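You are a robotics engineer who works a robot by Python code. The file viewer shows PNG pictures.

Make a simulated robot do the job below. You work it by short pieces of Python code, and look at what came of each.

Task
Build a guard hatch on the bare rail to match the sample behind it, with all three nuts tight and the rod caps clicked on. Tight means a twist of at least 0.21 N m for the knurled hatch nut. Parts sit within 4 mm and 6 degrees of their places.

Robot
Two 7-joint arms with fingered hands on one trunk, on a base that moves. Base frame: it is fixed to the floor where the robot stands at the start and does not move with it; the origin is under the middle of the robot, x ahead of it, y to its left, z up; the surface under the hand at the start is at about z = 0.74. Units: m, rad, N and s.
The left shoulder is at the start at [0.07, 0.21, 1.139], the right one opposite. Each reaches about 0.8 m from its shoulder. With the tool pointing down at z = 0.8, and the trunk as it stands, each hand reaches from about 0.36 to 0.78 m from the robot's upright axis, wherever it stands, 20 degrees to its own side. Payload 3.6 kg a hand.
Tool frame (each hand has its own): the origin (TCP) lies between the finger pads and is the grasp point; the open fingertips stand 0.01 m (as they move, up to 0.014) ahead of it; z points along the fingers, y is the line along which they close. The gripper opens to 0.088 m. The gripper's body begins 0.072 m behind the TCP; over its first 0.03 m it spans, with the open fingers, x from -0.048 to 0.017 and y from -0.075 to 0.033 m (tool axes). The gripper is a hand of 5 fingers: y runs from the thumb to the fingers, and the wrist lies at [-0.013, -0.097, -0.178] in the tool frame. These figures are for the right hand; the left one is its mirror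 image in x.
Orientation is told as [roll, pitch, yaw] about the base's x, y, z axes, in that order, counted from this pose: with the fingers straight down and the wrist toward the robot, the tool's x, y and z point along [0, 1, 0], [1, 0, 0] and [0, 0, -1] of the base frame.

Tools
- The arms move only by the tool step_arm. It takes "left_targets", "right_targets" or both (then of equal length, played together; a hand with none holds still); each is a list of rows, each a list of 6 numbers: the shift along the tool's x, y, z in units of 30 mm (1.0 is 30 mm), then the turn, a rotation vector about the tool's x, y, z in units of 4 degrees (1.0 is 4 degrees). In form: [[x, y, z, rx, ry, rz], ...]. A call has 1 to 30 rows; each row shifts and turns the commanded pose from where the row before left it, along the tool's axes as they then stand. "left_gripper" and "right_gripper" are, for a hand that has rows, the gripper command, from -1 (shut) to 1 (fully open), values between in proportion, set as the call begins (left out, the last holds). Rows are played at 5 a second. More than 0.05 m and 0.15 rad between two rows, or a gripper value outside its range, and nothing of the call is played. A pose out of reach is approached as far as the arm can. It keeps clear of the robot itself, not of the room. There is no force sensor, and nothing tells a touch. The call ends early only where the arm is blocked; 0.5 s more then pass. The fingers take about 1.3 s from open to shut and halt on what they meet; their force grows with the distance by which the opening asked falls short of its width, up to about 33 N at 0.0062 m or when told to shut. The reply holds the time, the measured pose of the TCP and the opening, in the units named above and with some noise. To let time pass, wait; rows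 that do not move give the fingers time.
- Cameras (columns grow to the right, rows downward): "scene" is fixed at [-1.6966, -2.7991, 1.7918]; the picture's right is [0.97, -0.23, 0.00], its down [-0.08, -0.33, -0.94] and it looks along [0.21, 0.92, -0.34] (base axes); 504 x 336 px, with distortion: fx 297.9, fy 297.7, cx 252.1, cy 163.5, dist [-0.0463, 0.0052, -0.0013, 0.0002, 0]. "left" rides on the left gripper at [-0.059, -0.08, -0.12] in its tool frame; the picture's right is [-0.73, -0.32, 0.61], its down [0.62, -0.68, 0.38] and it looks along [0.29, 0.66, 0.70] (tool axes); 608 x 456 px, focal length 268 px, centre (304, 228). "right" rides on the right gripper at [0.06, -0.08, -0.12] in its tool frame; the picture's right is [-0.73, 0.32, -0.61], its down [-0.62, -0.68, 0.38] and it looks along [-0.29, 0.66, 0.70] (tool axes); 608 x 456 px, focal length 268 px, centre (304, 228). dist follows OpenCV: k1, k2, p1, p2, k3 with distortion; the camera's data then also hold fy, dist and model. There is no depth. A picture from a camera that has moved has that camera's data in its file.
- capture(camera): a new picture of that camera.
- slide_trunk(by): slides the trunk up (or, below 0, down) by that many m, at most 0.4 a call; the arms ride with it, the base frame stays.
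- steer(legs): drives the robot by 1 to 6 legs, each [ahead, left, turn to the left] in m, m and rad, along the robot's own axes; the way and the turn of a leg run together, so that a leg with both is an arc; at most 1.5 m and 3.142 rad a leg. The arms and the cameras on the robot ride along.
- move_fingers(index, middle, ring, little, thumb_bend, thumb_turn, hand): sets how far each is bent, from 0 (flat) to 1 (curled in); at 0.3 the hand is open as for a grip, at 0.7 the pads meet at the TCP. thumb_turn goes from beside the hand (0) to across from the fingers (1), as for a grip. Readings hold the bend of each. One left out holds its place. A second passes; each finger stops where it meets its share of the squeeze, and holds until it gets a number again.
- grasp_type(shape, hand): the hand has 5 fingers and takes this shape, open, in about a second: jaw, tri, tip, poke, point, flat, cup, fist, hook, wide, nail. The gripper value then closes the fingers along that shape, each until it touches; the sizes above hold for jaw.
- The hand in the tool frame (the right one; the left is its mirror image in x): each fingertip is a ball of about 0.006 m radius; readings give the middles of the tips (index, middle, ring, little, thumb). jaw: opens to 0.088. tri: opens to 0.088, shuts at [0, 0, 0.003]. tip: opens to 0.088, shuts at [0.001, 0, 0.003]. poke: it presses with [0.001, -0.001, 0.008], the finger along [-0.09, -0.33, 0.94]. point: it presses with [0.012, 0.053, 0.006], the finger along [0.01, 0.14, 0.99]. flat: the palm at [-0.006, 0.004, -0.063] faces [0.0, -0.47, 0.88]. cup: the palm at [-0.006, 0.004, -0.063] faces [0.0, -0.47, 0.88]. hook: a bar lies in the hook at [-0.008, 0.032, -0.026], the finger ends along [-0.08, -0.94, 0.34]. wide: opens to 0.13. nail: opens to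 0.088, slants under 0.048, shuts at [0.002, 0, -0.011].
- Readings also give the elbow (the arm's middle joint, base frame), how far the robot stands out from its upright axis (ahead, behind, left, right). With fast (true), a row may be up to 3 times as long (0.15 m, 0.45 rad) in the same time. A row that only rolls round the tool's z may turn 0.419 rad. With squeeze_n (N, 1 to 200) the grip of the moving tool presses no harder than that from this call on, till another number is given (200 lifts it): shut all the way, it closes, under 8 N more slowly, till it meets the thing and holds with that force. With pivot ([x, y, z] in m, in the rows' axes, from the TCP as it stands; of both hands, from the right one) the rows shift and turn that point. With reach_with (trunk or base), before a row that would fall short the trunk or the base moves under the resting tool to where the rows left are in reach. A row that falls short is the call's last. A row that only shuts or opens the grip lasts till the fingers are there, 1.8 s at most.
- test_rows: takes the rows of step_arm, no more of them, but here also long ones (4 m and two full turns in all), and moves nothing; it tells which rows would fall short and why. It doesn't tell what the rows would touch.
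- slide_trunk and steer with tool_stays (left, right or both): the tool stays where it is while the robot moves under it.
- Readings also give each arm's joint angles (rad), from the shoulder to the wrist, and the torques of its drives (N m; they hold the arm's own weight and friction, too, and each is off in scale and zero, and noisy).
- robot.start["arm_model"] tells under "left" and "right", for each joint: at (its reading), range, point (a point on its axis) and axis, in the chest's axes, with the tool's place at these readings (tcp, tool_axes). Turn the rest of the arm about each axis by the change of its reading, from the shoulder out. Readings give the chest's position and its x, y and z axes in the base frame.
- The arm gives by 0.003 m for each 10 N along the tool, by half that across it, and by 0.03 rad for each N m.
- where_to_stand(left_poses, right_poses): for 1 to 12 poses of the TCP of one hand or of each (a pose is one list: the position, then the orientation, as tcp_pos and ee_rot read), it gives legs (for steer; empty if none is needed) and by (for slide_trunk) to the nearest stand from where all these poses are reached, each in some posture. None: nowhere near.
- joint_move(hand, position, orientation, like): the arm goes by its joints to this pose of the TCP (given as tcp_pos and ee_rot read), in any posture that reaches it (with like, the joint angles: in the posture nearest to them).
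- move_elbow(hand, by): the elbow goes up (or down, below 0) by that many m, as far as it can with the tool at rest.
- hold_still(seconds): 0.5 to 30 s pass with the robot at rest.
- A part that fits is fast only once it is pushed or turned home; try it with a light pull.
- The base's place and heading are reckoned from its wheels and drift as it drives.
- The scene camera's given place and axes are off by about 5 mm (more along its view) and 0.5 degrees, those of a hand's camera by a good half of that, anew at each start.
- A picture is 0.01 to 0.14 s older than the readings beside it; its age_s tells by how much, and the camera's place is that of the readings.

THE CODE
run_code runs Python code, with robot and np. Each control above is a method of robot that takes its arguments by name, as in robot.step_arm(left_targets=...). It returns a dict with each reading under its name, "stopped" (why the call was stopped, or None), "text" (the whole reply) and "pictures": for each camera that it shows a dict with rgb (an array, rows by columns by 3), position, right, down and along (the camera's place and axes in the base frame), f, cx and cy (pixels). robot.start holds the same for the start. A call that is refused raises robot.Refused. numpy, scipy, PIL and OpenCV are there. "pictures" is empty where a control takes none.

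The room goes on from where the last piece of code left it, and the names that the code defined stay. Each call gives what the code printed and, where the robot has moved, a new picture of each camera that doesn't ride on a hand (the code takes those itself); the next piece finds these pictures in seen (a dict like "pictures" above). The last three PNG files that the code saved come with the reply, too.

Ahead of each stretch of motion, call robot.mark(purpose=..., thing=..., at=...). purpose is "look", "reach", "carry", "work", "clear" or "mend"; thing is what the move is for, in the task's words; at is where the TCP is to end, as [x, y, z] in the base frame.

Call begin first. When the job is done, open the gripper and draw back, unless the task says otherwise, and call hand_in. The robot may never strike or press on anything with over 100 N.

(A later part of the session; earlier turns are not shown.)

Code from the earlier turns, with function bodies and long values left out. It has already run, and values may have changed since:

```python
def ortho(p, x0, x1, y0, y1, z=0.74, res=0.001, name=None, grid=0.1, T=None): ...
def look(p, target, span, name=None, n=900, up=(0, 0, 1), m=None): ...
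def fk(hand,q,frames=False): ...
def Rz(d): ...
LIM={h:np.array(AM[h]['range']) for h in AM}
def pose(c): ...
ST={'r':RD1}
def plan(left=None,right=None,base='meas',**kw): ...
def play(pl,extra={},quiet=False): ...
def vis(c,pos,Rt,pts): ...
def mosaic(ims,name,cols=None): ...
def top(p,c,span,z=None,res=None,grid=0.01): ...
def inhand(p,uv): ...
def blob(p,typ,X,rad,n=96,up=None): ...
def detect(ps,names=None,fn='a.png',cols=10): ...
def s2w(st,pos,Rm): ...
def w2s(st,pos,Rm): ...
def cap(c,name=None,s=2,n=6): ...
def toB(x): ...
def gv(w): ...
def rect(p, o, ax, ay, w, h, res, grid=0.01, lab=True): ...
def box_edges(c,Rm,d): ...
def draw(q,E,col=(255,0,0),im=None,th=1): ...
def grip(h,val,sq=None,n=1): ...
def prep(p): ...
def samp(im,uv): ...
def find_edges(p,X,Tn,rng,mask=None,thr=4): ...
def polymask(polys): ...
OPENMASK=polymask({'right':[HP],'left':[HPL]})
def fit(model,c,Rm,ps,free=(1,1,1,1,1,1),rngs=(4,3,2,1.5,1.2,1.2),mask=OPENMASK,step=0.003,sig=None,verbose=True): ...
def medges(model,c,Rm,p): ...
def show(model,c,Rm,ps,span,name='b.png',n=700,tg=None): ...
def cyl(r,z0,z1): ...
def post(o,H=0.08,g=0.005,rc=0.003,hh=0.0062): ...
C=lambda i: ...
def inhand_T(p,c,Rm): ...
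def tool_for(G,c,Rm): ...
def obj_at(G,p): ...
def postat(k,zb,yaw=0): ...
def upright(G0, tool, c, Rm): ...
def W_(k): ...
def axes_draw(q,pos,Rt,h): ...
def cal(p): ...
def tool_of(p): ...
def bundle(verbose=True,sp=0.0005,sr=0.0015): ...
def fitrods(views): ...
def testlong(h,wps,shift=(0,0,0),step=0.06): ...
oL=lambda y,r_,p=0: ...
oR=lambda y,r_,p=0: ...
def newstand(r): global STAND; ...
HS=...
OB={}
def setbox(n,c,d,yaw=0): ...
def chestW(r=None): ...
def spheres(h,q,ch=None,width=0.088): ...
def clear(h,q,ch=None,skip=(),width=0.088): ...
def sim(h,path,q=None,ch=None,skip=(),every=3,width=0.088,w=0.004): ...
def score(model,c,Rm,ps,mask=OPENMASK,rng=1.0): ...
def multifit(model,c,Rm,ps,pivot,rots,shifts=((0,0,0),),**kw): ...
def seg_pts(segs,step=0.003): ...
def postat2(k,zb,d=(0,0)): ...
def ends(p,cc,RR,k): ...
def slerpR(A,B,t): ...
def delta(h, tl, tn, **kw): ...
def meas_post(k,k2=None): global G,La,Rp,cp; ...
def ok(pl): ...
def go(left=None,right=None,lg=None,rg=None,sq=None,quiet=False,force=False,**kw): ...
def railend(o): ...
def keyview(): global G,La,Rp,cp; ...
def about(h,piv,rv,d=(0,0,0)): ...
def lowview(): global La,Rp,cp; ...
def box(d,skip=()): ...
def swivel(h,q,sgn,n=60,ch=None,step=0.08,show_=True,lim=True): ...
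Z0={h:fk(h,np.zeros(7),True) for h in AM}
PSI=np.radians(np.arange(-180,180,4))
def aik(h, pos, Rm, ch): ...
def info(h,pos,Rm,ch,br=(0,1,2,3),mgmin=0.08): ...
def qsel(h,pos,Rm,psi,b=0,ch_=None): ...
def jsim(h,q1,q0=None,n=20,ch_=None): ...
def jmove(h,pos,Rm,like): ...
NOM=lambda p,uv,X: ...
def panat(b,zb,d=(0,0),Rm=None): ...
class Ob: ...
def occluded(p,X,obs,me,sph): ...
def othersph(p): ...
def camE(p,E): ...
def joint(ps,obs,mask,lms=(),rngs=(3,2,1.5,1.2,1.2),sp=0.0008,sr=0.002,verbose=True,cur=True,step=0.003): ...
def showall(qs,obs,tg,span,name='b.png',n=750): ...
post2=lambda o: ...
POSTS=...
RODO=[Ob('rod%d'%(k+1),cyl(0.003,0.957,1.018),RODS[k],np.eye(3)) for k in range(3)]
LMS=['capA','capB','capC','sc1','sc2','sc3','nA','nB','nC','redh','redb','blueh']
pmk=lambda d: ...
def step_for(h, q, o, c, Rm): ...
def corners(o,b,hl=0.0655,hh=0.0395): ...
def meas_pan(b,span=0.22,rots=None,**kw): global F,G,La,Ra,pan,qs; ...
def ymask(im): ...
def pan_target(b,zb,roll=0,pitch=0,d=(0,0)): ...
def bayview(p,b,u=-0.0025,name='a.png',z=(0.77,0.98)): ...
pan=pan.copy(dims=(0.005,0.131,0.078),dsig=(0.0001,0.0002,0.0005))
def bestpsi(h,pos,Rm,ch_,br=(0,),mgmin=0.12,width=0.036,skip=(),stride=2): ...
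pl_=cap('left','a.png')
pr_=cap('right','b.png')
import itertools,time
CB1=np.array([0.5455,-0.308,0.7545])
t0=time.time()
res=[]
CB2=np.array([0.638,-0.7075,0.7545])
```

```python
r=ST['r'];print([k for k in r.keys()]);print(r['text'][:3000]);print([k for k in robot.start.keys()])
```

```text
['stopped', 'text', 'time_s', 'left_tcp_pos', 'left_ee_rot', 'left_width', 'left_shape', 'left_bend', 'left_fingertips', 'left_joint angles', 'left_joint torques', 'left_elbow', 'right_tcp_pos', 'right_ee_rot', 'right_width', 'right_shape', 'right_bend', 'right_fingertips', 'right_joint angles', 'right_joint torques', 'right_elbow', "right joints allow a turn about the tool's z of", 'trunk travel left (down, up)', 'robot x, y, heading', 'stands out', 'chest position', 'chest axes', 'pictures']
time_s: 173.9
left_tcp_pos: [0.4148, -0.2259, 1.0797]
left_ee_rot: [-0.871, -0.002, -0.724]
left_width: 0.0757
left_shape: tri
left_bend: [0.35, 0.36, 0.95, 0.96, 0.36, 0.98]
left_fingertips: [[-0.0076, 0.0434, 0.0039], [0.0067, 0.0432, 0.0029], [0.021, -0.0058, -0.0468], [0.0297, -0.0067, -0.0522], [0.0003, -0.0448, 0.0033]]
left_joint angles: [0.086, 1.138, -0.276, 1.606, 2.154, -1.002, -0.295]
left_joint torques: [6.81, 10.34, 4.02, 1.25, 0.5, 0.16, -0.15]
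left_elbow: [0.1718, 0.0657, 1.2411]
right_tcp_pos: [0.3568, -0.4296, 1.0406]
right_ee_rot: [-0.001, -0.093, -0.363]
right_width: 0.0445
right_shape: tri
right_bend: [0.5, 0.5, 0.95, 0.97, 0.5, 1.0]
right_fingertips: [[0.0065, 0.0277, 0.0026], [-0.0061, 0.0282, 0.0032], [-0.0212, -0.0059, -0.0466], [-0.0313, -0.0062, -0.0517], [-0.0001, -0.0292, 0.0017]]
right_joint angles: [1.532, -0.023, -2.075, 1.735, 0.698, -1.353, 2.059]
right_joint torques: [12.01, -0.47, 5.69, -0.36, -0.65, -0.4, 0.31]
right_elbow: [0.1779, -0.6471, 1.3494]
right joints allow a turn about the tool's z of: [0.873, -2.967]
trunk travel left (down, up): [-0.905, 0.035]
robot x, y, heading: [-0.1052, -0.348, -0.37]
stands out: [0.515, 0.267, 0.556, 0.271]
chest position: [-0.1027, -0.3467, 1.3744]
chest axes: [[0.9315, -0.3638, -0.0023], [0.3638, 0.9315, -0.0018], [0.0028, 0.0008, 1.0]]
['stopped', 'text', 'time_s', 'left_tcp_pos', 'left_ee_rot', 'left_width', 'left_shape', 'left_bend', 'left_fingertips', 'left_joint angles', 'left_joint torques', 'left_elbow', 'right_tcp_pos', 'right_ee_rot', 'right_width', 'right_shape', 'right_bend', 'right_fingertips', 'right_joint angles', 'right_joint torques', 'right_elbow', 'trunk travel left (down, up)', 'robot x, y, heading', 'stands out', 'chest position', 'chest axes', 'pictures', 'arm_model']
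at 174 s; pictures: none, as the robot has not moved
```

```python
for ch_ in((0.03,-0.36,1.37),(0.03,-0.36,1.30)):
  print(ch_)
  for c in((0.5455,-0.308),(0.565,-0.30),(0.58,-0.28),(0.58,-0.22),(0.58,-0.16)):
    for yaw in(0,-20,-35,-50,-65,-80):
        s=''
        for pt,ro in((0,0),(-8,0),(0,8),(-8,8),(0,20)):
            b=bestpsi('left',np.r_[c,0.7545],oL(yaw,ro,pt),ch_,stride=2,width=0.04)
            if b:
                bb=[x for x in b if -10<=x[1]<=70]
                s+=' | %s'%(('%.3f %d %s'%(bb[0][0],bb[0][1],'/'.join(bb[0][3]))) if bb else '-')
            else: s+=' | x'
        print(c,yaw,s)
```

```text
(0.03, -0.36, 1.37)
(0.5455, -0.308) 0  | -0.018 64 post2/cam | -0.015 68 post2/wrist | -0.028 64 post2/cam | -0.008 64 post2/cam | -0.022 -8 post1/fore
(0.5455, -0.308) -20  | -0.031 68 post2/cam | -0.025 68 post2/cam | -0.018 -8 post1/fore | -0.018 64 post2/cam | -0.049 -4 post1/fore
(0.5455, -0.308) -35  | -0.016 -8 post1/fore | -0.014 64 post2/cam | -0.035 -4 post1/fore | -0.014 -4 rod1/fore | x
(0.5455, -0.308) -50  | -0.030 0 post1/fore | -0.006 -8 rod1/fore | x | x | x
(0.5455, -0.308) -65  | x | x | x | x | x
(0.5455, -0.308) -80  | x | x | x | x | x
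(0.565, -0.3) 0  | -0.008 64 post2/cam | 0.001 68 post2/wrist | -0.008 68 post1/fore | 0.005 0 post1/fore | -0.031 -8 post1/fore
(0.565, -0.3) -20  | -0.023 64 post2/cam | -0.006 64 post2/cam | -0.026 4 post1/fore | x | x
(0.565, -0.3) -35  | -0.022 -4 post1/fore | x | x | x | x
(0.565, -0.3) -50  | x | x | x | x | x
(0.565, -0.3) -65  | x | x | x | x | x
(0.565, -0.3) -80  | x | x | x | x | x
(0.58, -0.28) 0  | 0.006 0 post1/fore | x | -0.015 -8 post1/fore | x | -0.048 68 post1/fore
(0.58, -0.28) -20  | -0.021 -8 post1/fore | x | x | x | x
(0.58, -0.28) -35  | x | x | x | x | x
(0.58, -0.28) -50  | x | x | x | x | x
(0.58, -0.28) -65  | x | x | x | x | x
(0.58, -0.28) -80  | x | x | x | x | x
(0.58, -0.22) 0  | -0.045 48 post1/fore | -0.036 -4 rod1/fore | -0.047 68 post1/fore | -0.029 68 rod1/fore | -0.026 64 post1/fore
(0.58, -0.22) -20  | -0.038 68 post1/fore | -0.036 68 rod1/fore | -0.024 64 post1/fore | x | x
(0.58, -0.22) -35  | -0.020 68 post1/fore | x | x | x | x
(0.58, -0.22) -50  | x | x | x | x | x
(0.58, -0.22) -65  | x | x | x | x | x
(0.58, -0.22) -80  | x | x | x | x | x
(0.58, -0.16) 0  | -0.023 64 post1/fore | -0.012 64 post1/fore | -0.000 64 post1/fore | 0.004 64 post1/fore | 0.008 68 post1/cam
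(0.58, -0.16) -20  | -0.007 64 post1/cam | 0.008 64 post1/fore | -0.001 68 post1/cam | x | x
(0.58, -0.16) -35  | x | x | x | x | x
(0.58, -0.16) -50  | x | x | x | x | x
(0.58, -0.16) -65  | x | x | x | x | x
(0.58, -0.16) -80  | x | x | x | x | x
(0.03, -0.36, 1.3)
(0.5455, -0.308) 0  | -0.018 68 post2/cam | -0.015 64 post2/wrist | -0.028 68 post2/cam | -0.009 20 post1/fore | -0.022 -8 post1/fore
(0.5455, -0.308) -20  | -0.031 68 post2/cam | -0.026 68 post2/cam | -0.019 -8 post1/fore | -0.019 -4 post2/cam | -0.049 -8 post1/fore
(0.5455, -0.308) -35  | -0.020 -8 post1/fore | -0.015 12 post1/fore | -0.038 -8 post1/fore | -0.023 -8 post1/fore | -0.046 64 post1/fore
(0.5455, -0.308) -50  | -0.035 -8 post1/fore | -0.017 -4 post1/fore | -0.035 68 post1/fore | -0.026 -8 post1/fore | -0.023 68 post1/fore
(0.5455, -0.308) -65  | -0.036 68 rod1/fore | -0.019 -8 post1/fore | -0.026 68 rod1/fore | -0.023 -8 rod1/fore | x
(0.5455, -0.308) -80  | -0.030 64 rod1/fore | -0.018 -4 rod1/fore | -0.040 4 rod1/fore | -0.027 -4 rod1/fore | x
(0.565, -0.3) 0  | -0.009 44 post1/fore | 0.001 16 post1/fore | -0.009 4 post2/cam | -0.004 -4 post1/fore | -0.030 -8 post1/fore
(0.565, -0.3) -20  | -0.023 20 post1/fore | -0.007 -4 post2/cam | -0.030 -8 post1/fore | -0.020 -8 post1/fore | -0.045 68 post1/fore
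(0.565, -0.3) -35  | -0.028 -8 post1/fore | -0.013 -4 post1/fore | -0.035 68 post1/fore | -0.027 -8 post1/fore | -0.032 68 post1/fore
(0.565, -0.3) -50  | -0.037 68 rod1/fore | -0.019 -8 post1/fore | -0.028 64 rod1/fore | -0.026 -8 rod1/fore | -0.026 68 rod1/fore
(0.565, -0.3) -65  | -0.029 64 rod1/fore | -0.022 -4 rod1/fore | -0.029 68 rod1/fore | -0.031 -8 rod1/fore | x
(0.565, -0.3) -80  | -0.031 68 rod1/fore | -0.024 -8 rod1/fore | x | x | x
(0.58, -0.28) 0  | -0.001 -4 post1/fore | -0.002 -4 post1/fore | -0.021 -8 post1/fore | -0.018 -8 post1/fore | -0.049 68 post1/fore
(0.58, -0.28) -20  | -0.027 -8 post1/fore | -0.016 -8 post1/fore | -0.037 68 rod1/fore | -0.033 -4 post1/fore | -0.037 68 post1/fore
(0.58, -0.28) -35  | -0.033 68 rod1/fore | -0.025 -8 post1/fore | -0.032 64 post1/fore | -0.025 64 rod1/fore | -0.014 68 post1/fore
(0.58, -0.28) -50  | -0.026 64 post1/fore | -0.029 -4 rod1/fore | -0.014 64 post1/fore | -0.027 68 rod1/fore | x
(0.58, -0.28) -65  | -0.015 68 rod1/fore | -0.032 64 rod1/fore | x | x | x
(0.58, -0.28) -80  | x | x | x | x | x
(0.58, -0.22) 0  | -0.048 -8 post1/fore | -0.032 64 rod1/fore | -0.050 68 post1/fore | -0.025 68 post1/fore | -0.019 64 post1/wrist
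(0.58, -0.22) -20  | -0.039 68 post1/fore | -0.020 68 post1/fore | -0.019 64 post1/fore | -0.009 68 post1/fore | 0.009 64 post1/cam
(0.58, -0.22) -35  | -0.017 64 post1/fore | -0.012 64 post1/fore | -0.000 68 post1/cam | 0.002 64 post1/fore | 0.016 64 post1/cam
(0.58, -0.22) -50  | -0.007 68 post1/cam | -0.000 64 post1/fore | 0.007 68 post1/cam | 0.015 64 post1/fore | x
(0.58, -0.22) -65  | 0.004 64 post1/cam | 0.012 64 post1/cam | x | x | x
(0.58, -0.22) -80  | x | -0.001 64 rod1/fore | x | x | x
(0.58, -0.16) 0  | -0.019 68 post1/wrist | -0.010 64 post1/fore | 0.001 64 post1/wrist | 0.009 68 post1/fore | 0.008 68 post1/cam
(0.58, -0.16) -20  | -0.007 68 post1/cam | 0.010 68 post1/cam | -0.001 64 post1/cam | 0.017 68 post1/cam | 0.017 68 post1/cam
(0.58, -0.16) -35  | -0.009 64 post1/cam | 0.004 68 post1/cam | 0.009 64 post1/cam | 0.017 68 post1/cam | 0.038 68 post1/cam
(0.58, -0.16) -50  | 0.016 64 post1/cam | 0.012 68 post1/cam | 0.033 68 post1/cam | 0.030 68 post1/cam | x
(0.58, -0.16) -65  | 0.043 68 post1/cam | 0.032 68 post1/cam | x | x | x
(0.58, -0.16) -80  | x | x | x | x | x
at 174 s; pictures: none, as the robot has not moved
```

```python
def bp(h,pos,Rm,ch_,lo=-30,hi=70,**kw):
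    b=bestpsi(h,np.array(pos,float),Rm,ch_,**kw)
    if not b: return 'x'
    bb=[x for x in b if lo<=x[1]<=hi]
    return ('%.3f %d m%.2f %s'%(bb[0][0],bb[0][1],bb[0][2],'/'.join(bb[0][3]))) if bb else '-'
for ch_ in((0.10,-0.42,1.40),(0.10,-0.47,1.40),(0.10,-0.47,1.34),(0.10,-0.52,1.40),(0.06,-0.47,1.38)):
  print(ch_)
  for c in((0.5455,-0.308),(0.5455,-0.29),(0.5455,-0.27),(0.58,-0.29),(0.61,-0.29),(0.61,-0.27)):
        print(c,' | '.join(bp('left',np.r_[c,0.7555],oL(0,ro,pt),ch_,width=0.04) for pt,ro in((0,0),(-10,0),(-10,8),(-16,0),(-16,8))))
```

```text
(0.1, -0.42, 1.4)
(0.5455, -0.308) -0.018 68 m0.73 post2/cam | -0.012 68 m0.71 post2/wrist | -0.003 48 m0.69 post2/cam | 0.001 59 m0.66 post2/wrist | 0.012 16 m0.48 post2/cam
(0.5455, -0.29) -0.028 64 m0.76 post2/cam | -0.004 59 m0.73 post2/cam | -0.004 8 m0.45 post1/fore | 0.010 24 m0.53 post2/cam | 0.006 -24 m0.20 post1/fore
(0.5455, -0.27) -0.026 64 m0.80 post2/cam | -0.005 40 m0.67 post2/cam | -0.015 -24 m0.20 post1/fore | 0.010 -24 m0.19 post2/cam | -0.010 -28 m0.18 post1/fore
(0.58, -0.29) 0.005 48 m0.64 post1/fore | 0.014 16 m0.45 post2/fore | 0.010 -28 m0.19 post1/fore | 0.024 -4 m0.31 post2/fore | 0.018 -24 m0.22 post1/fore
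(0.61, -0.29) 0.012 24 m0.46 post2/fore | 0.026 -8 m0.29 post2/fore | 0.014 -24 m0.25 rod1/fore | x | x
(0.61, -0.27) 0.010 -24 m0.22 post1/fore | 0.019 -24 m0.24 rod1/fore | 0.002 -28 m0.25 rod1/fore | 0.023 -24 m0.24 rod1/fore | 0.007 -28 m0.21 rod1/fore
(0.1, -0.47, 1.4)
(0.5455, -0.308) -0.018 64 m0.82 post2/cam | -0.013 64 m0.78 post2/wrist | -0.003 64 m0.82 post2/cam | 0.001 64 m0.73 post2/wrist | 0.012 36 m0.65 post2/cam
(0.5455, -0.29) -0.028 64 m0.84 post2/cam | -0.004 64 m0.80 post2/cam | -0.004 28 m0.63 post1/fore | 0.010 48 m0.70 post2/cam | 0.010 -28 m0.20 post1/fore
(0.5455, -0.27) -0.026 64 m0.87 post2/cam | -0.005 56 m0.80 post2/cam | -0.014 -12 m0.31 post1/wrist | 0.010 -4 m0.37 post1/fore | -0.006 -28 m0.21 post1/fore
(0.58, -0.29) 0.005 68 m0.78 post2/wrist | 0.014 40 m0.64 rod1/fore | 0.013 -28 m0.22 post1/fore | 0.023 16 m0.48 post2/fore | 0.023 -24 m0.27 post1/fore
(0.61, -0.29) 0.012 52 m0.65 rod1/fore | 0.026 24 m0.49 post2/fore | 0.025 -24 m0.30 post1/fore | 0.035 68 m0.33 rod1/fore | 0.028 -24 m0.25 rod1/fore
(0.61, -0.27) 0.014 -24 m0.26 post1/fore | 0.028 -16 m0.32 post1/fore | 0.013 -24 m0.32 rod1/fore | 0.033 -24 m0.33 rod1/fore | 0.015 -16 m0.21 rod1/fore
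(0.1, -0.47, 1.34)
(0.5455, -0.308) -0.018 64 m0.64 post2/cam | -0.013 64 m0.57 post2/wrist | -0.004 48 m0.64 post1/fore | 0.001 56 m0.48 post2/wrist | 0.010 16 m0.44 post1/fore
(0.5455, -0.29) -0.028 64 m0.67 post2/cam | -0.005 64 m0.59 post2/cam | -0.004 8 m0.49 post2/cam | 0.009 24 m0.41 post2/fore | 0.010 -28 m0.12 post1/fore
(0.5455, -0.27) -0.026 64 m0.71 post2/cam | -0.005 24 m0.53 post1/fore | -0.014 -16 m0.24 post1/wrist | 0.010 -16 m0.24 post2/cam | -0.007 -28 m0.13 post1/fore
(0.58, -0.29) 0.004 32 m0.71 post1/fore | 0.011 20 m0.54 post2/fore | 0.011 -20 m0.21 post1/fore | 0.016 20 m0.44 post1/fore | 0.015 -16 m0.26 post1/fore
(0.61, -0.29) 0.008 20 m0.57 post1/fore | 0.016 20 m0.56 post1/fore | 0.016 -16 m0.27 post1/fore | 0.022 8 m0.45 post2/fore | 0.021 -12 m0.31 post1/fore
(0.61, -0.27) 0.011 -12 m0.29 post1/fore | 0.016 -8 m0.33 post1/fore | 0.007 -28 m0.19 post1/fore | 0.024 -12 m0.31 post2/fore | 0.016 -24 m0.24 post1/fore
(0.1, -0.52, 1.4)
(0.5455, -0.308) -0.018 64 m0.88 post2/cam | -0.013 68 m0.84 post2/wrist | -0.003 64 m0.87 post2/cam | 0.001 68 m0.78 post2/fore | 0.012 59 m0.83 post2/cam
(0.5455, -0.29) -0.028 68 m0.91 post2/cam | -0.005 64 m0.85 post2/cam | -0.004 56 m0.84 post1/fore | 0.011 68 m0.79 post2/cam | 0.012 -24 m0.26 post2/cam
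(0.5455, -0.27) -0.026 68 m0.92 post2/cam | -0.005 64 m0.88 post2/cam | -0.014 12 m0.53 post1/fore | 0.010 16 m0.55 post1/fore | -0.003 -28 m0.26 post1/fore
(0.58, -0.29) 0.005 68 m0.84 post2/wrist | 0.015 59 m0.78 post2/fore | 0.014 -16 m0.35 post1/fore | 0.025 44 m0.68 post2/fore | 0.023 -4 m0.43 rod2/fore
(0.61, -0.29) 0.012 68 m0.67 post2/fore | 0.028 56 m0.54 post2/fore | 0.026 4 m0.46 post1/fore | 0.027 64 m0.31 rod2/fore | x
(0.61, -0.27) 0.014 -4 m0.42 post1/fore | 0.027 20 m0.51 post1/fore | 0.019 -24 m0.41 post1/fore | 0.037 68 m0.24 rod1/fore | x
(0.06, -0.47, 1.38)
(0.5455, -0.308) -0.018 64 m0.80 post2/cam | -0.013 64 m0.76 post2/wrist | -0.003 68 m0.80 post2/cam | 0.001 68 m0.73 post2/wrist | 0.012 40 m0.65 post2/cam
(0.5455, -0.29) -0.028 64 m0.82 post2/cam | -0.005 64 m0.78 post2/cam | -0.004 28 m0.61 post1/fore | 0.010 52 m0.69 post2/cam | 0.008 -24 m0.24 post1/fore
(0.5455, -0.27) -0.026 64 m0.85 post2/cam | -0.005 68 m0.81 post2/cam | -0.014 -12 m0.33 post1/fore | 0.010 -8 m0.34 post2/cam | -0.008 -24 m0.26 post1/fore
(0.58, -0.29) 0.005 64 m0.74 post2/wrist | 0.014 52 m0.65 rod1/fore | 0.012 -28 m0.25 post1/fore | 0.024 32 m0.52 rod1/fore | 0.022 -24 m0.30 post1/fore
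(0.61, -0.29) 0.012 64 m0.54 post2/fore | x | x | x | x
(0.61, -0.27) 0.013 -24 m0.29 post1/fore | x | x | x | x
at 174 s; pictures: none, as the robot has not moved
```

```python
def bpl(h,pos,Rm,ch_,psis=(20,40,60,80),**kw):
    b=bestpsi(h,np.array(pos,float),Rm,ch_,stride=1,**kw)
    if not b: return 'x'
    s=[]
    for p_ in psis:
        bb=[x for x in b if abs(x[1]-p_)<=2]
        s.append(('%.3f m%.2f %s'%(bb[0][0],bb[0][2],'/'.join(bb[0][3]))) if bb else '-')
    return ' | '.join(s)
res=[]
for ch_ in((0.03,-0.36,1.30),(0.03,-0.36,1.2),(0.10,-0.36,1.30),(0.10,-0.36,1.2),(0.10,-0.25,1.3),(0.10,-0.25,1.2)):
  out=[]
  for yaw,ro,pt in itertools.product((0,-10,-20,-30),(35,45,55,65),(0,-8,-15)):
    b=bestpsi('left',np.array([0.5455,-0.268,0.7565]),oL(yaw,ro,pt),ch_,stride=2,width=0.04)
    if b:
        bb=[x for x in b if 0<=x[1]<=90]
        if bb: out.append((bb[0][0],(yaw,ro,pt),bb[0][1:4]))
  print(ch_)
  for y in(0,-10,-20,-30):
    oo=sorted([x for x in out if x[1][0]==y],reverse=True)[:2];print('   ',oo)
```

```text
(0.03, -0.36, 1.3)
    [(0.003, (0, 55, -15), (80, 0.3, ('post1', 'ring'))), (-0.001, (0, 65, -15), (68, 0.24, ('table', 'kn')))]
    [(0.012, (-10, 55, -15), (84, 0.23, ('table', 'kn'))), (0.005, (-10, 55, -8), (76, 0.25, ('post1', 'cam')))]
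    [(0.013, (-20, 45, -8), (88, 0.28, ('post1', 'fore'))), (0.008, (-20, 45, -15), (88, 0.41, ('post1', 'fore')))]
    [(0.004, (-30, 35, -8), (88, 0.54, ('post1', 'fore'))), (0.001, (-30, 35, -15), (88, 0.44, ('post1', 'fore')))]
(0.03, -0.36, 1.2)
    [(0.003, (0, 55, -15), (88, 0.94, ('post1', 'ring'))), (-0.001, (0, 65, -15), (84, 0.31, ('table', 'kn')))]
    [(0.012, (-10, 55, -15), (88, 0.61, ('table', 'kn'))), (0.012, (-10, 45, -15), (84, 0.94, ('post1', 'fore')))]
    [(0.024, (-20, 45, -15), (88, 0.82, ('table', 'kn'))), (0.013, (-20, 55, -8), (88, 0.37, ('table', 'kn')))]
    [(0.026, (-30, 45, -8), (84, 0.69, ('post1', 'cam'))), (0.024, (-30, 45, -15), (84, 0.61, ('table', 'kn')))]
(0.1, -0.36, 1.3)
    [(0.003, (0, 55, -15), (80, 0.5, ('post1', 'ring'))), (-0.001, (0, 65, -15), (68, 0.36, ('table', 'kn')))]
    [(0.012, (-10, 45, -15), (88, 0.86, ('post1', 'fore'))), (0.011, (-10, 55, -15), (84, 0.4, ('table', 'kn')))]
    [(0.024, (-20, 45, -15), (84, 0.78, ('table', 'kn'))), (0.013, (-20, 55, -8), (84, 0.27, ('table', 'kn')))]
    [(0.026, (-30, 45, -8), (84, 0.57, ('post1', 'cam'))), (0.024, (-30, 45, -15), (88, 0.62, ('table', 'kn')))]
(0.1, -0.36, 1.2)
    [(0.003, (0, 55, -15), (88, 0.88, ('post1', 'ring'))), (-0.001, (0, 65, -15), (84, 0.5, ('table', 'kn')))]
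    [(0.013, (-10, 45, -15), (88, 0.9, ('post1', 'wrist'))), (0.011, (-10, 55, -15), (84, 0.99, ('table', 'kn')))]
    [(0.024, (-20, 45, -15), (84, 0.88, ('table', 'kn'))), (0.016, (-20, 35, -15), (88, 0.87, ('post1', 'fore')))]
    [(0.03, (-30, 35, -15), (88, 0.79, ('post1', 'fore'))), (0.026, (-30, 45, -8), (88, 0.83, ('post1', 'cam')))]
(0.1, -0.25, 1.3)
    [(0.003, (0, 55, -15), (88, 0.44, ('post1', 'ring'))), (-0.001, (0, 65, -15), (88, 0.7, ('table', 'kn')))]
    [(0.014, (-10, 45, -15), (88, 0.79, ('post1', 'wrist'))), (0.012, (-10, 55, -15), (76, 0.51, ('table', 'kn')))]
    [(0.024, (-20, 45, -15), (88, 0.72, ('table', 'kn'))), (0.018, (-20, 35, -15), (88, 0.74, ('post1', 'fore')))]
    [(0.032, (-30, 35, -15), (88, 0.69, ('post1', 'fore'))), (0.026, (-30, 45, -8), (84, 0.48, ('post1', 'cam')))]
(0.1, -0.25, 1.2)
    [(0.003, (0, 55, -15), (84, 0.72, ('post1', 'ring'))), (-0.001, (0, 65, -15), (80, 0.14, ('table', 'kn')))]
    [(0.014, (-10, 45, -15), (84, 0.92, ('post1', 'wrist'))), (0.012, (-10, 55, -15), (84, 0.95, ('table', 'kn')))]
    [(0.024, (-20, 45, -15), (84, 0.95, ('table', 'kn'))), (0.022, (-20, 35, -15), (84, 0.88, ('post1', 'fore')))]
    [(0.034, (-30, 35, -15), (88, 0.86, ('post1', 'cam'))), (0.026, (-30, 45, -8), (88, 0.89, ('post1', 'cam')))]
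at 174 s; pictures: none, as the robot has not moved
```

```python
OB0=dict(OB)
setbox('hatch',(0.446,-0.345,0.865),(0.04,0.364,0.248))
tr=OB.pop('toprail')
def scan(name,h,pos,oris,stands,width=0.06,lo=0,hi=100,nb=4):
    o=oL if h=='left' else oR;out=[]
    for ch_ in stands:
        for oo in oris:
            b=bestpsi(h,np.array(pos,float),o(*oo),ch_,stride=3,width=width,mgmin=0.15)
            if b:
                bb=[x for x in b if lo<=x[1]<=hi]
                if bb: out.append((bb[0][0],ch_,oo,bb[0][1:4]))
    out.sort(reverse=True);print(name,h,len(out))
    for x in out[:nb]: print('   ',x)
    return out
SL=list(itertools.product((0.11,),(-0.2,-0.28,-0.36),(1.1,1.2,1.3,1.4)))
SR=list(itertools.product((0.11,),(-0.45,-0.55,-0.65),(1.1,1.2,1.3,1.4)))
_=scan('black','left',(0.725,-0.21,0.75),list(itertools.product((0,),(0,15,30),(0,10))),SL)
_=scan('blue w','left',(0.8135,-0.335,0.75),list(itertools.product((0,),(0,15,30),(0,10,20))),SL)
_=scan('blue l','left',(0.8135,-0.325,0.75),list(itertools.product((-90,),(-30,-15,0),(0,10,20))),SL)
_=scan('blue w','right',(0.8135,-0.335,0.75),list(itertools.product((0,),(-15,0,15),(0,10,20))),SL+SR)
_=scan('red w','right',(0.645,-0.412,0.75),list(itertools.product((58,),(-15,0,15,30),(-10,0,10))),SR)
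_=scan('red w','left',(0.645,-0.412,0.75),list(itertools.product((-122,),(-30,-15,0,15),(-10,0,10))),SL)
_=scan('capB','right',(0.526,-0.446,0.748),list(itertools.product((45,70,90),(0,20,40),(0,15,30))),SR,width=0.03)
OB.clear();OB.update(OB0)
```

```text
black left 46
    (0.056, (0.11, -0.2, 1.1), (0, 0, 0), (100, 0.42, ('table', 'th')))
    (0.056, (0.11, -0.28, 1.1), (0, 0, 0), (100, 0.46, ('table', 'th')))
    (0.054, (0.11, -0.2, 1.2), (0, 15, 0), (100, 0.55, ('table', 'kn')))
    (0.054, (0.11, -0.2, 1.1), (0, 15, 0), (92, 0.6, ('table', 'kn')))
blue w left 16
    (0.021, (0.11, -0.28, 1.1), (0, 30, 20), (92, 0.48, ('hatch', 'fore')))
    (0.016, (0.11, -0.28, 1.1), (0, 30, 10), (96, 0.43, ('hatch', 'fore')))
    (0.011, (0.11, -0.36, 1.1), (0, 30, 20), (92, 0.71, ('hatch', 'fore')))
    (0.009, (0.11, -0.36, 1.1), (0, 30, 10), (92, 0.67, ('hatch', 'fore')))
blue l left 2
    (-0.02, (0.11, -0.36, 1.1), (-90, -30, 0), (100, 0.45, ('hatch', 'upper')))
    (-0.033, (0.11, -0.36, 1.1), (-90, -30, 10), (88, 0.36, ('hatch', 'upper')))
blue w right 32
    (0.002, (0.11, -0.2, 1.2), (0, 0, 10), (96, 0.53, ('hatch', 'fore')))
    (-0.007, (0.11, -0.2, 1.2), (0, 15, 10), (92, 0.47, ('hatch', 'fore')))
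    (-0.012, (0.11, -0.36, 1.1), (0, 15, 20), (96, 0.51, ('hatch', 'fore')))
    (-0.014, (0.11, -0.2, 1.2), (0, -15, 20), (100, 0.49, ('hatch', 'fore')))
red w right 52
    (0.057, (0.11, -0.45, 1.1), (58, 0, -10), (100, 0.65, ('hatch', 'fore')))
    (0.056, (0.11, -0.45, 1.1), (58, 0, 0), (100, 0.69, ('table', 'th')))
    (0.056, (0.11, -0.55, 1.1), (58, 0, -10), (92, 0.34, ('hatch', 'fore')))
    (0.055, (0.11, -0.55, 1.1), (58, 0, 0), (96, 0.45, ('table', 'th')))
red w left 26
    (0.024, (0.11, -0.28, 1.1), (-122, -30, 10), (100, 0.27, ('hatch', 'fore')))
    (0.016, (0.11, -0.28, 1.1), (-122, -30, 0), (92, 0.51, ('hatch', 'fore')))
    (0.014, (0.11, -0.2, 1.1), (-122, -30, 10), (92, 0.24, ('hatch', 'fore')))
    (0.013, (0.11, -0.36, 1.1), (-122, -30, 10), (92, 0.5, ('hatch', 'fore')))
capB right 192
    (0.041, (0.11, -0.45, 1.3), (90, 20, 15), (92, 0.27, ('hatch', 'fore')))
    (0.041, (0.11, -0.45, 1.2), (90, 20, 15), (96, 0.37, ('table', 'th')))
    (0.041, (0.11, -0.45, 1.1), (90, 20, 15), (100, 0.37, ('table', 'th')))
    (0.041, (0.11, -0.55, 1.2), (90, 20, 15), (100, 0.17, ('table', 'th')))
at 174 s; pictures: none, as the robot has not moved
```

```python
def psis(h,pos,Rm,st,br=0,mgmin=0.12,width=0.04,skip=(),stride=2,lo=-40,hi=130):
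    cp_=np.array(st[:3],float);cR=Rz(st[3] if len(st)>3 else 0)
    o=aik(h,cR.T@(np.array(pos,float)-cp_),cR.T@Rm,np.zeros(3))
    if o is None: return []
    Q,M,E,Wc=o;res=[];d=np.degrees(PSI)
    for k in np.where((M[br]>mgmin)&(d>=lo)&(d<=hi))[0][::stride]:
        cl=clear(h,Q[br,k],(cp_,cR),skip,width)[0];res.append((cl[0],int(round(d[k])),round(float(M[br,k]),2),cl[1:]))
    return res
def scan(name,h,pos,oris,stands,width=0.06,lo=0,hi=70,nb=4,**kw):
    o=oL if h=='left' else oR;out=[]
    for st in stands:
        for oo in oris:
            b=psis(h,pos,o(*oo),st,stride=3,width=width,mgmin=0.15,lo=lo,hi=hi,**kw)
            if b: b=max(b);out.append((b[0],st,oo,b[1:]))
    out.sort(reverse=True);print(name,h,len(out))
    for x in out[:nb]: print('   ',x)
    return out
setbox('hatch',(0.446,-0.345,0.865),(0.04,0.364,0.248));OB.pop('toprail')
SL=list(itertools.product((0.08,),(-0.2,-0.28),(1.1,1.2,1.3),(-20,-35)))
_=scan('blue w','left',(0.8135,-0.335,0.75),list(itertools.product((0,),(0,15,30),(0,10,20))),SL)
_=scan('blue l','left',(0.8135,-0.325,0.75),list(itertools.product((-90,),(-30,-15,0),(0,10,20))),SL)
OB.clear();OB.update(OB0)
_=scan('cb1','left',(0.5455,-0.268,0.7555),list(itertools.product((0,-15,-25),(35,45),(0,-8))),SL,width=0.04)
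_=scan('cb1 cur','left',(0.5455,-0.265,0.7555),list(itertools.product((-15,-20,-25,-30),(35,40,45),(-4,-8))),[(0.03,-0.36,z) for z in(1.1,1.15,1.2,1.25)],width=0.04,hi=90,nb=8)
_=scan('cb1 cur','left',(0.5455,-0.265,0.7555),list(itertools.product((-15,-20,-25,-30),(35,40,45),(-4,-8))),[(0.03,-0.36,z) for z in(1.1,1.15,1.2,1.25)],width=0.04,hi=60,nb=4)
```

```text
blue w left 61
    (0.026, (0.08, -0.2, 1.1, -35), (0, 15, 20), (60, 0.52, ('wall', 'fing')))
    (0.026, (0.08, -0.2, 1.1, -35), (0, 0, 20), (60, 0.28, ('wall', 'fing')))
    (0.026, (0.08, -0.28, 1.1, -35), (0, 15, 20), (60, 0.58, ('wall', 'fing')))
    (0.025, (0.08, -0.2, 1.2, -35), (0, 30, 20), (60, 0.85, ('wall', 'fing')))
blue l left 26
    (0.046, (0.08, -0.2, 1.1, -35), (-90, -30, 0), (60, 0.68, ('table', 'th')))
    (0.042, (0.08, -0.2, 1.2, -35), (-90, -30, 0), (60, 0.66, ('hatch', 'upper')))
    (0.04, (0.08, -0.2, 1.2, -35), (-90, -30, 10), (60, 0.61, ('table', 'th')))
    (0.04, (0.08, -0.2, 1.1, -20), (-90, -30, 10), (60, 0.59, ('table', 'th')))
cb1 left 144
    (0.019, (0.08, -0.2, 1.3, -20), (-25, 45, -8), (60, 0.92, ('post1', 'cam')))
    (0.019, (0.08, -0.2, 1.3, -35), (-25, 45, -8), (60, 1.0, ('post1', 'cam')))
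    (0.019, (0.08, -0.2, 1.2, -20), (-25, 45, -8), (60, 0.86, ('post1', 'cam')))
    (0.019, (0.08, -0.2, 1.2, -35), (-25, 45, -8), (64, 0.72, ('post1', 'cam')))
cb1 cur left 96
    (0.025, (0.03, -0.36, 1.25), (-30, 45, -8), (88, 0.46, ('table', 'kn')))
    (0.025, (0.03, -0.36, 1.2), (-30, 45, -8), (84, 0.69, ('table', 'kn')))
    (0.025, (0.03, -0.36, 1.15), (-30, 45, -8), (80, 0.65, ('table', 'kn')))
    (0.025, (0.03, -0.36, 1.1), (-30, 45, -8), (88, 0.71, ('table', 'kn')))
    (0.02, (0.03, -0.36, 1.25), (-30, 40, -8), (88, 0.6, ('post1', 'cam')))
    (0.02, (0.03, -0.36, 1.2), (-30, 40, -8), (80, 0.7, ('post1', 'cam')))
    (0.02, (0.03, -0.36, 1.15), (-30, 40, -8), (80, 0.68, ('post1', 'cam')))
    (0.02, (0.03, -0.36, 1.1), (-30, 40, -8), (88, 0.72, ('post1', 'cam')))
cb1 cur left 96
    (0.025, (0.03, -0.36, 1.2), (-30, 45, -8), (60, 0.49, ('table', 'kn')))
    (0.025, (0.03, -0.36, 1.15), (-30, 45, -8), (56, 0.41, ('post1', 'cam')))
    (0.025, (0.03, -0.36, 1.1), (-30, 45, -8), (52, 0.31, ('post1', 'cam')))
    (0.023, (0.03, -0.36, 1.25), (-30, 45, -8), (52, 0.45, ('post1', 'fore')))
at 174 s; pictures: none, as the robot has not moved
```

```python
im1=ortho(pl_,0.25,0.75,-0.42,0.08,z=0.745,res=0.0006,grid=0.05);im2=ortho(pr_,0.25,0.75,-0.42,0.08,z=0.745,res=0.0006,grid=0.05)
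mosaic([im1,im2],'a.png')
q1=look(pr_,CB1,0.17,n=700,up=(1e-3,0,1));q2=look(pl_,CB1,0.17,n=700,up=(1e-3,0,1));mosaic([q1['rgb'],q2['rgb']],'b.png')
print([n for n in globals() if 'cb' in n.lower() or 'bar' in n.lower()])
```

```text
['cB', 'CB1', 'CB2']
at 174 s; pictures: a.png, b.png
```

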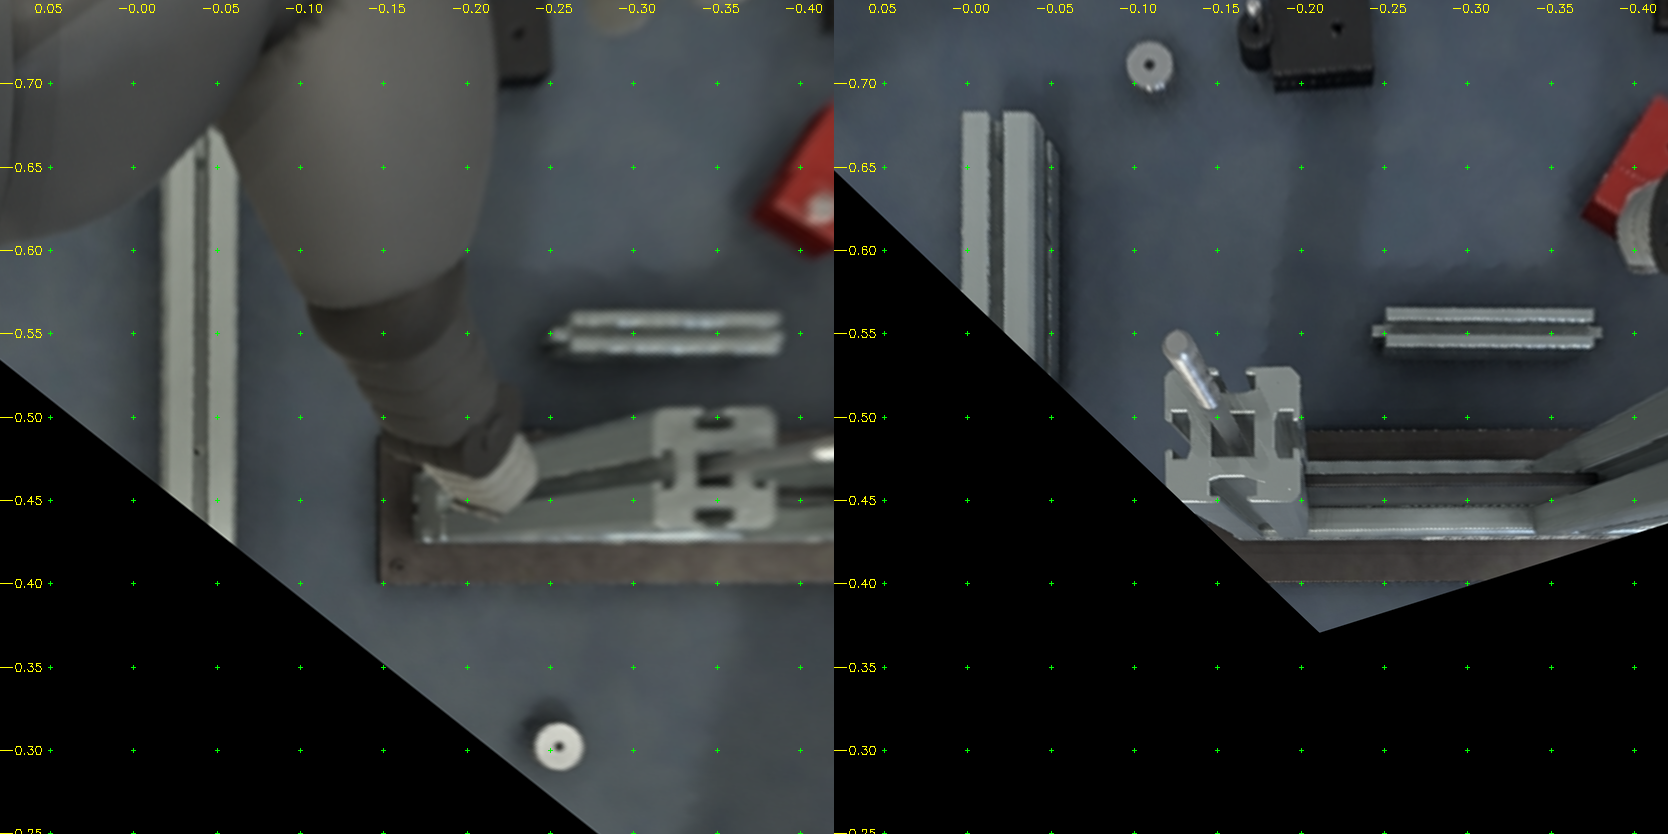

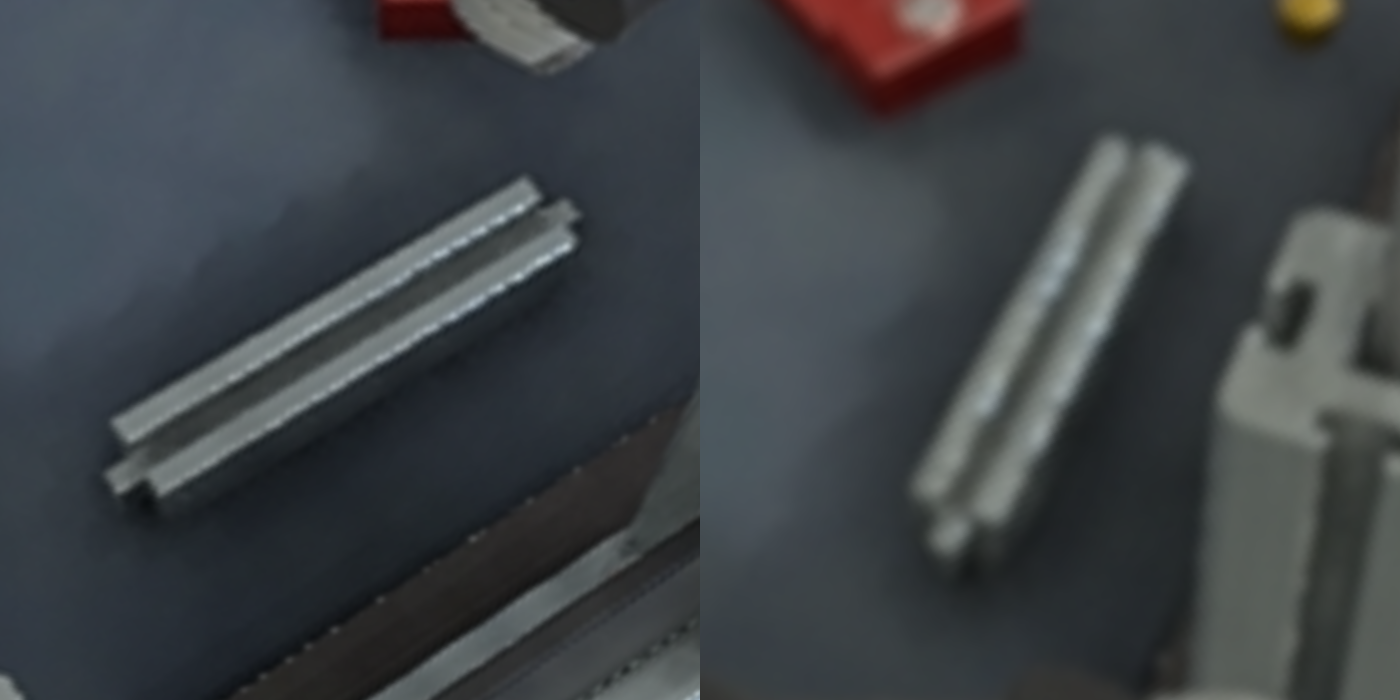

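```python
print([ (o.name,o.occ) for o in POSTS+RODO]); print(pan.occ)
def hit(o,X,bx,eps=0.0003):
    # does segment X->o pass through box (c,half) shrunk by eps
    c,h=bx;h=np.array(h)-eps;d=o-X;d=np.where(np.abs(d)<1e-12,1e-12,d);t1=(c-h-X)/d;t2=(c+h-X)/d
    tn=np.minimum(t1,t2).max(1);tf=np.maximum(t1,t2).min(1);return (tn<tf)&(tf>0)&(tn<1)
def solid(edges,bxs,piece=0.006):
    A=[];B=[]
    for a,b in edges:
        a,b=np.array(a,float),np.array(b,float);n=max(1,int(round(np.linalg.norm(b-a)/piece+0.013)))
        for i in range(n): A.append(a+(b-a)*i/n);B.append(a+(b-a)*(i+1)/n)
    A,B=np.array(A),np.array(B);M=(A+B)/2
    def m(o):
        k=np.ones(len(M),bool)
        for bx in bxs: k&=~hit(o,M,(np.array(bx[0]),bx[1]))
        return list(zip(A[k],B[k]))
    return m
def bar(d):
    W,L,H,Lt=d;w,l,h,lt=W/2,L/2,H/2,Lt/2;g=0.00425;tw=0.003;th=h-0.006;E=[]
    for s in(-1,1):
        for t in(-1,1):
            E+=[((s*w,-l+.001,t*h),(s*w,l-.001,t*h))]
            E+=[((s*w,t*l,-h+.001),(s*w,t*l,h-.001)),((s*w,t*l,h),(s*g,t*l,h))]
            E+=[((s*tw,t*lt,-th),(s*tw,t*lt,th)),((s*tw,t*l,th),(s*tw,t*lt,th))]
        E+=[((s*g,-l+.001,h),(s*g,l-.001,h)),((-tw,s*lt,th),(tw,s*lt,th))]
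    return solid(E,[(((w+g)/2,0,0),((w-g)/2,l,h)),((-(w+g)/2,0,0),((w-g)/2,l,h)),((0,0,0),(w,l,th)),((0,0,0),(tw,lt,th))])
cb1=Ob('cb1',bar,(0.5455,-0.308,0.7525),Rz(-0.2),free=(1,1,1,0,0,1),dims=(0.0225,0.118,0.024,0.131),dsig=(.002,.002,.002,.002),occ=None)
qs,F=joint([pr_,pl_],POSTS+RODO+[cb1],OPENMASK,LMS);print(F['cb1'].dims);showall(qs,list(F.values()),cb1.c,0.17)
```

```text
[('post1', (0.04, 0.04, 0.16)), ('post2', (0.04, 0.04, 0.16)), ('post3', (0.04, 0.04, 0.16)), ('rod1', None), ('rod2', None), ('rod3', None)]
(0.005, 0.131, 0.081)
E mm/mrad [[-0.8, 0.4, 0.4, -0.8, -0.7, -0.3], [-0.0, 0.9, 0.1, 0.3, -3.0, -1.2]] lm [(0, 'capA'), (0, 'nA'), (0, 'nB'), (0, 'redh'), (0, 'blueh'), (1, 'capB'), (1, 'sc1'), (1, 'sc2'), (1, 'sc3'), (1, 'nC'), (1, 'redh'), (1, 'redb')]
  post1 [ 0.4446 -0.1855  0.8685] rpy [0.   0.   0.51] n [155, 162]
  post2 [ 0.446  -0.3447  0.8685] rpy [0.   0.   2.16] n [190, 168]
  post3 [ 0.4469 -0.5049  0.8685] rpy [ 0.    0.   -0.89] n [6, 181]
  cb1 [ 0.5451 -0.3079  0.7545] rpy [ 0.    0.   -0.38] dims [ 22.8 118.3  20.7 132.2] n [346, 293]
[0.0228 0.1183 0.0207 0.1322]
at 174 s; pictures: b.png
```

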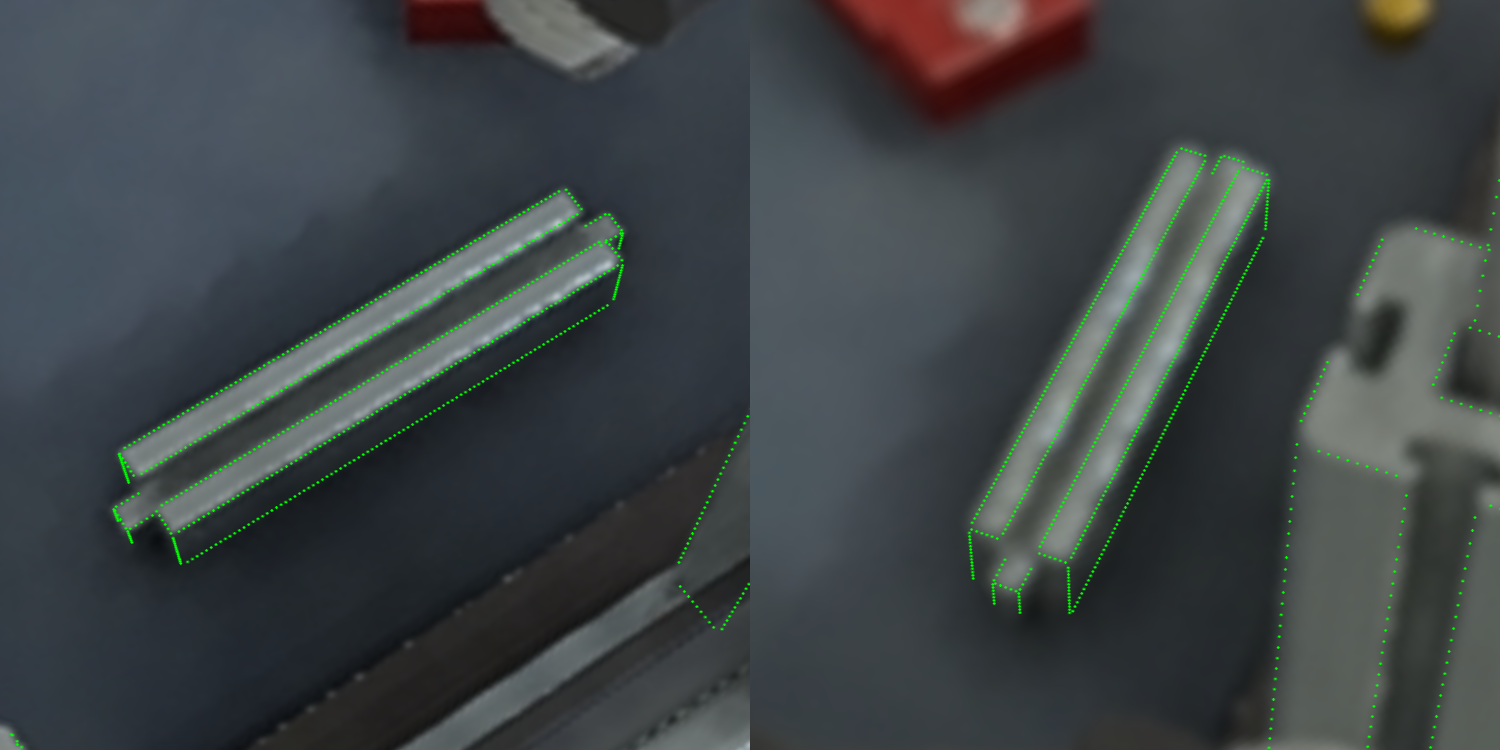

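```python
setbox('plate',(0.446,-0.345,0.7445),(0.092,0.40,0.008));setbox('toprail',(0.487,-0.034,0.76),(0.365,0.044,0.04))
def foot_clear(c,yaw):
    Q=Rz(yaw);P=np.array([[x,y,0] for x in(-0.0115,0.0115) for y in np.linspace(-0.066,0.066,9)])@Q.T+[c[0],c[1],0.7445];o=[]
    for n in('plate','toprail'):
        cc,d,Qb=OB[n];e=np.abs((P-cc)@Qb)[:,:2]-d[:2];o.append((np.linalg.norm(np.maximum(e,0),axis=1)+np.minimum(e.max(1),0)).min())
    o.append(np.linalg.norm(P[:,:2]-[0.701,-0.112],axis=1).min()-0.014);o.append(np.linalg.norm(P[:,:2]-[0.305,-0.248],axis=1).min()-0.014)
    return min(o)
for cz in(1.24,1.18):
  out=[]
  for u_ in np.arange(0.50,0.62,0.02):
    for v_ in np.arange(-0.16,-0.085,0.015):
      for yaw in(-30,-45,-60,-75):
        fc=foot_clear((u_,v_),yaw)
        if fc<0.012: continue
        b=psis('left',(u_,v_,0.7555),oL(yaw,0,3),(0.03,-0.36,cz),lo=55,hi=75,mgmin=0.1)
        if not b: continue
        e=np.array([u_,v_,0.7555])+Rz(yaw)@[0,0.043,0]
        b2=psis('left',e,oL(yaw,45,-8),(0.03,-0.36,cz),lo=40,hi=90,mgmin=0.1)
        out.append((min(b)[0],round(u_,3),round(v_,3),yaw,round(fc,3),min(b)[1:],max(b2) if b2 else None))
  out.sort(key=lambda x:-x[0]);print(cz)
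  for x in out[:8]: print(x)
  print([x for x in out if x[-1]][:5])
```

```text
1.24
(0.059, np.float64(0.58), np.float64(-0.16), -75, np.float64(0.021), (56, 0.36, ('table', 'th')), None)
(0.059, np.float64(0.6), np.float64(-0.16), -75, np.float64(0.031), (56, 0.35, ('table', 'th')), None)
(0.055, np.float64(0.6), np.float64(-0.145), -60, np.float64(0.025), (56, 0.51, ('toprail', 'th')), None)
(0.053, np.float64(0.58), np.float64(-0.145), -60, np.float64(0.025), (56, 0.51, ('post1', 'cam')), None)
(0.052, np.float64(0.58), np.float64(-0.145), -75, np.float64(0.021), (56, 0.33, ('toprail', 'th')), None)
(0.052, np.float64(0.6), np.float64(-0.145), -75, np.float64(0.027), (56, 0.33, ('toprail', 'th')), None)
(0.047, np.float64(0.6), np.float64(-0.16), -60, np.float64(0.032), (56, 0.53, ('post1', 'cam')), None)
(0.044, np.float64(0.6), np.float64(-0.13), -45, np.float64(0.019), (56, 0.65, ('post1', 'cam')), None)
[]
1.18
(0.059, np.float64(0.58), np.float64(-0.16), -75, np.float64(0.021), (56, 0.28, ('table', 'th')), None)
(0.059, np.float64(0.6), np.float64(-0.16), -75, np.float64(0.031), (56, 0.28, ('table', 'th')), None)
(0.055, np.float64(0.6), np.float64(-0.145), -60, np.float64(0.025), (56, 0.42, ('toprail', 'th')), None)
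(0.053, np.float64(0.58), np.float64(-0.145), -60, np.float64(0.025), (56, 0.42, ('post1', 'cam')), None)
(0.052, np.float64(0.58), np.float64(-0.145), -75, np.float64(0.021), (56, 0.26, ('toprail', 'th')), None)
(0.052, np.float64(0.6), np.float64(-0.145), -75, np.float64(0.027), (56, 0.26, ('toprail', 'th')), None)
(0.047, np.float64(0.6), np.float64(-0.16), -60, np.float64(0.032), (56, 0.44, ('post1', 'cam')), None)
(0.044, np.float64(0.6), np.float64(-0.13), -45, np.float64(0.019), (56, 0.53, ('post1', 'cam')), None)
[(-0.006, np.float64(0.56), np.float64(-0.145), -30, np.float64(0.025), (56, 0.57, ('post1', 'cam')), (-0.015, 84, 0.18, ('toprail', 'kn'))), (-0.021, np.float64(0.56), np.float64(-0.16), -30, np.float64(0.025), (56, 0.57, ('post1', 'cam')), (-0.002, 88, 0.26, ('toprail', 'kn')))]
at 174 s; pictures: none, as the robot has not moved
```

```python
def psi_of(h,r=None):
    r=r or ST['r'];q=np.array(r[h+'_joint angles']);p,Rt=fk(h,q)[:2];Q,M,E,Wc=aik(h,p,Rt,np.zeros(3));d=np.abs(Q-q).max(2);b,k=np.unravel_index(d.argmin(),d.shape);return int(b),int(np.degrees(PSI[k])),round(float(M[b,k]),2)
print(psi_of('left'),psi_of('right'))
DZ=0.16
wr=[((0.53,-0.34,1.05),oR(2,0,12)),((0.58,-0.55,1.03),oR(5,0,15)),((0.633,-0.7075,0.81+DZ),oR(8,0,5))]
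wl=[((0.53,-0.12,0.86+DZ),oL(-28,43,-8))]
pl=plan(wl,wr,v=0.15)
print(len(pl['left']));qL=sim('left',pl['left'],width=0.045);qR=sim('right',pl['right'],width=0.045);print(ok(pl))
```

```text
(0, 80, 0.42) (0, 108, 0.06)
7
0 [ 0.47  -0.059  1.08 ] q [ 0.1   1.13 -0.28  1.6   2.14 -1.   -0.28] err 0.000 elbow [0.14 0.13 1.24] (0.128, 'rod1', 'fing')
3 [ 0.5  -0.09  1.05] q [ 0.36  0.99 -0.48  1.49  1.93 -1.08 -0.21] err 0.000 elbow [0.19 0.1  1.21] (0.104, 'rod1', 'thumb')
6 [ 0.53 -0.12  1.02] q [ 0.55  0.84 -0.65  1.32  1.79 -1.15 -0.2 ] err 0.000 elbow [0.23 0.07 1.2 ] (0.088, 'rod1', 'thumb')
worst [((0.088, 'thumb', 6), 'rod1'), ((0.098, 'thumb', 6), 'post1'), ((0.191, 'thumb', 6), 'pan_k'), ((0.213, 'fing', 6), 'post2')]
0 [ 0.491 -0.268  1.04 ] q [ 1.53 -0.02 -2.07  1.73  0.7  -1.35  2.05] err 0.000 elbow [ 0.4  -0.54  1.35] (0.067, 'rod2', 'thumb')
3 [ 0.564 -0.483  1.036] q [ 1.59  0.63 -2.25  1.95  0.22 -1.03  1.97] err 0.000 elbow [ 0.36 -0.73  1.36] (0.079, 'rod3', 'thumb')
6 [ 0.633 -0.708  0.97 ] q [ 1.54  0.81 -2.42  1.28  0.44 -0.14  1.58] err 0.000 elbow [ 0.32 -0.78  1.35] (0.062, 'sampletop', 'fing')
worst [((0.051, 'thumb', 1), 'rod2'), ((0.062, 'fing', 6), 'sampletop'), ((0.074, 'thumb', 0), 'rod1'), ((0.079, 'thumb', 3), 'rod3')]
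True
at 174 s; pictures: scene
```

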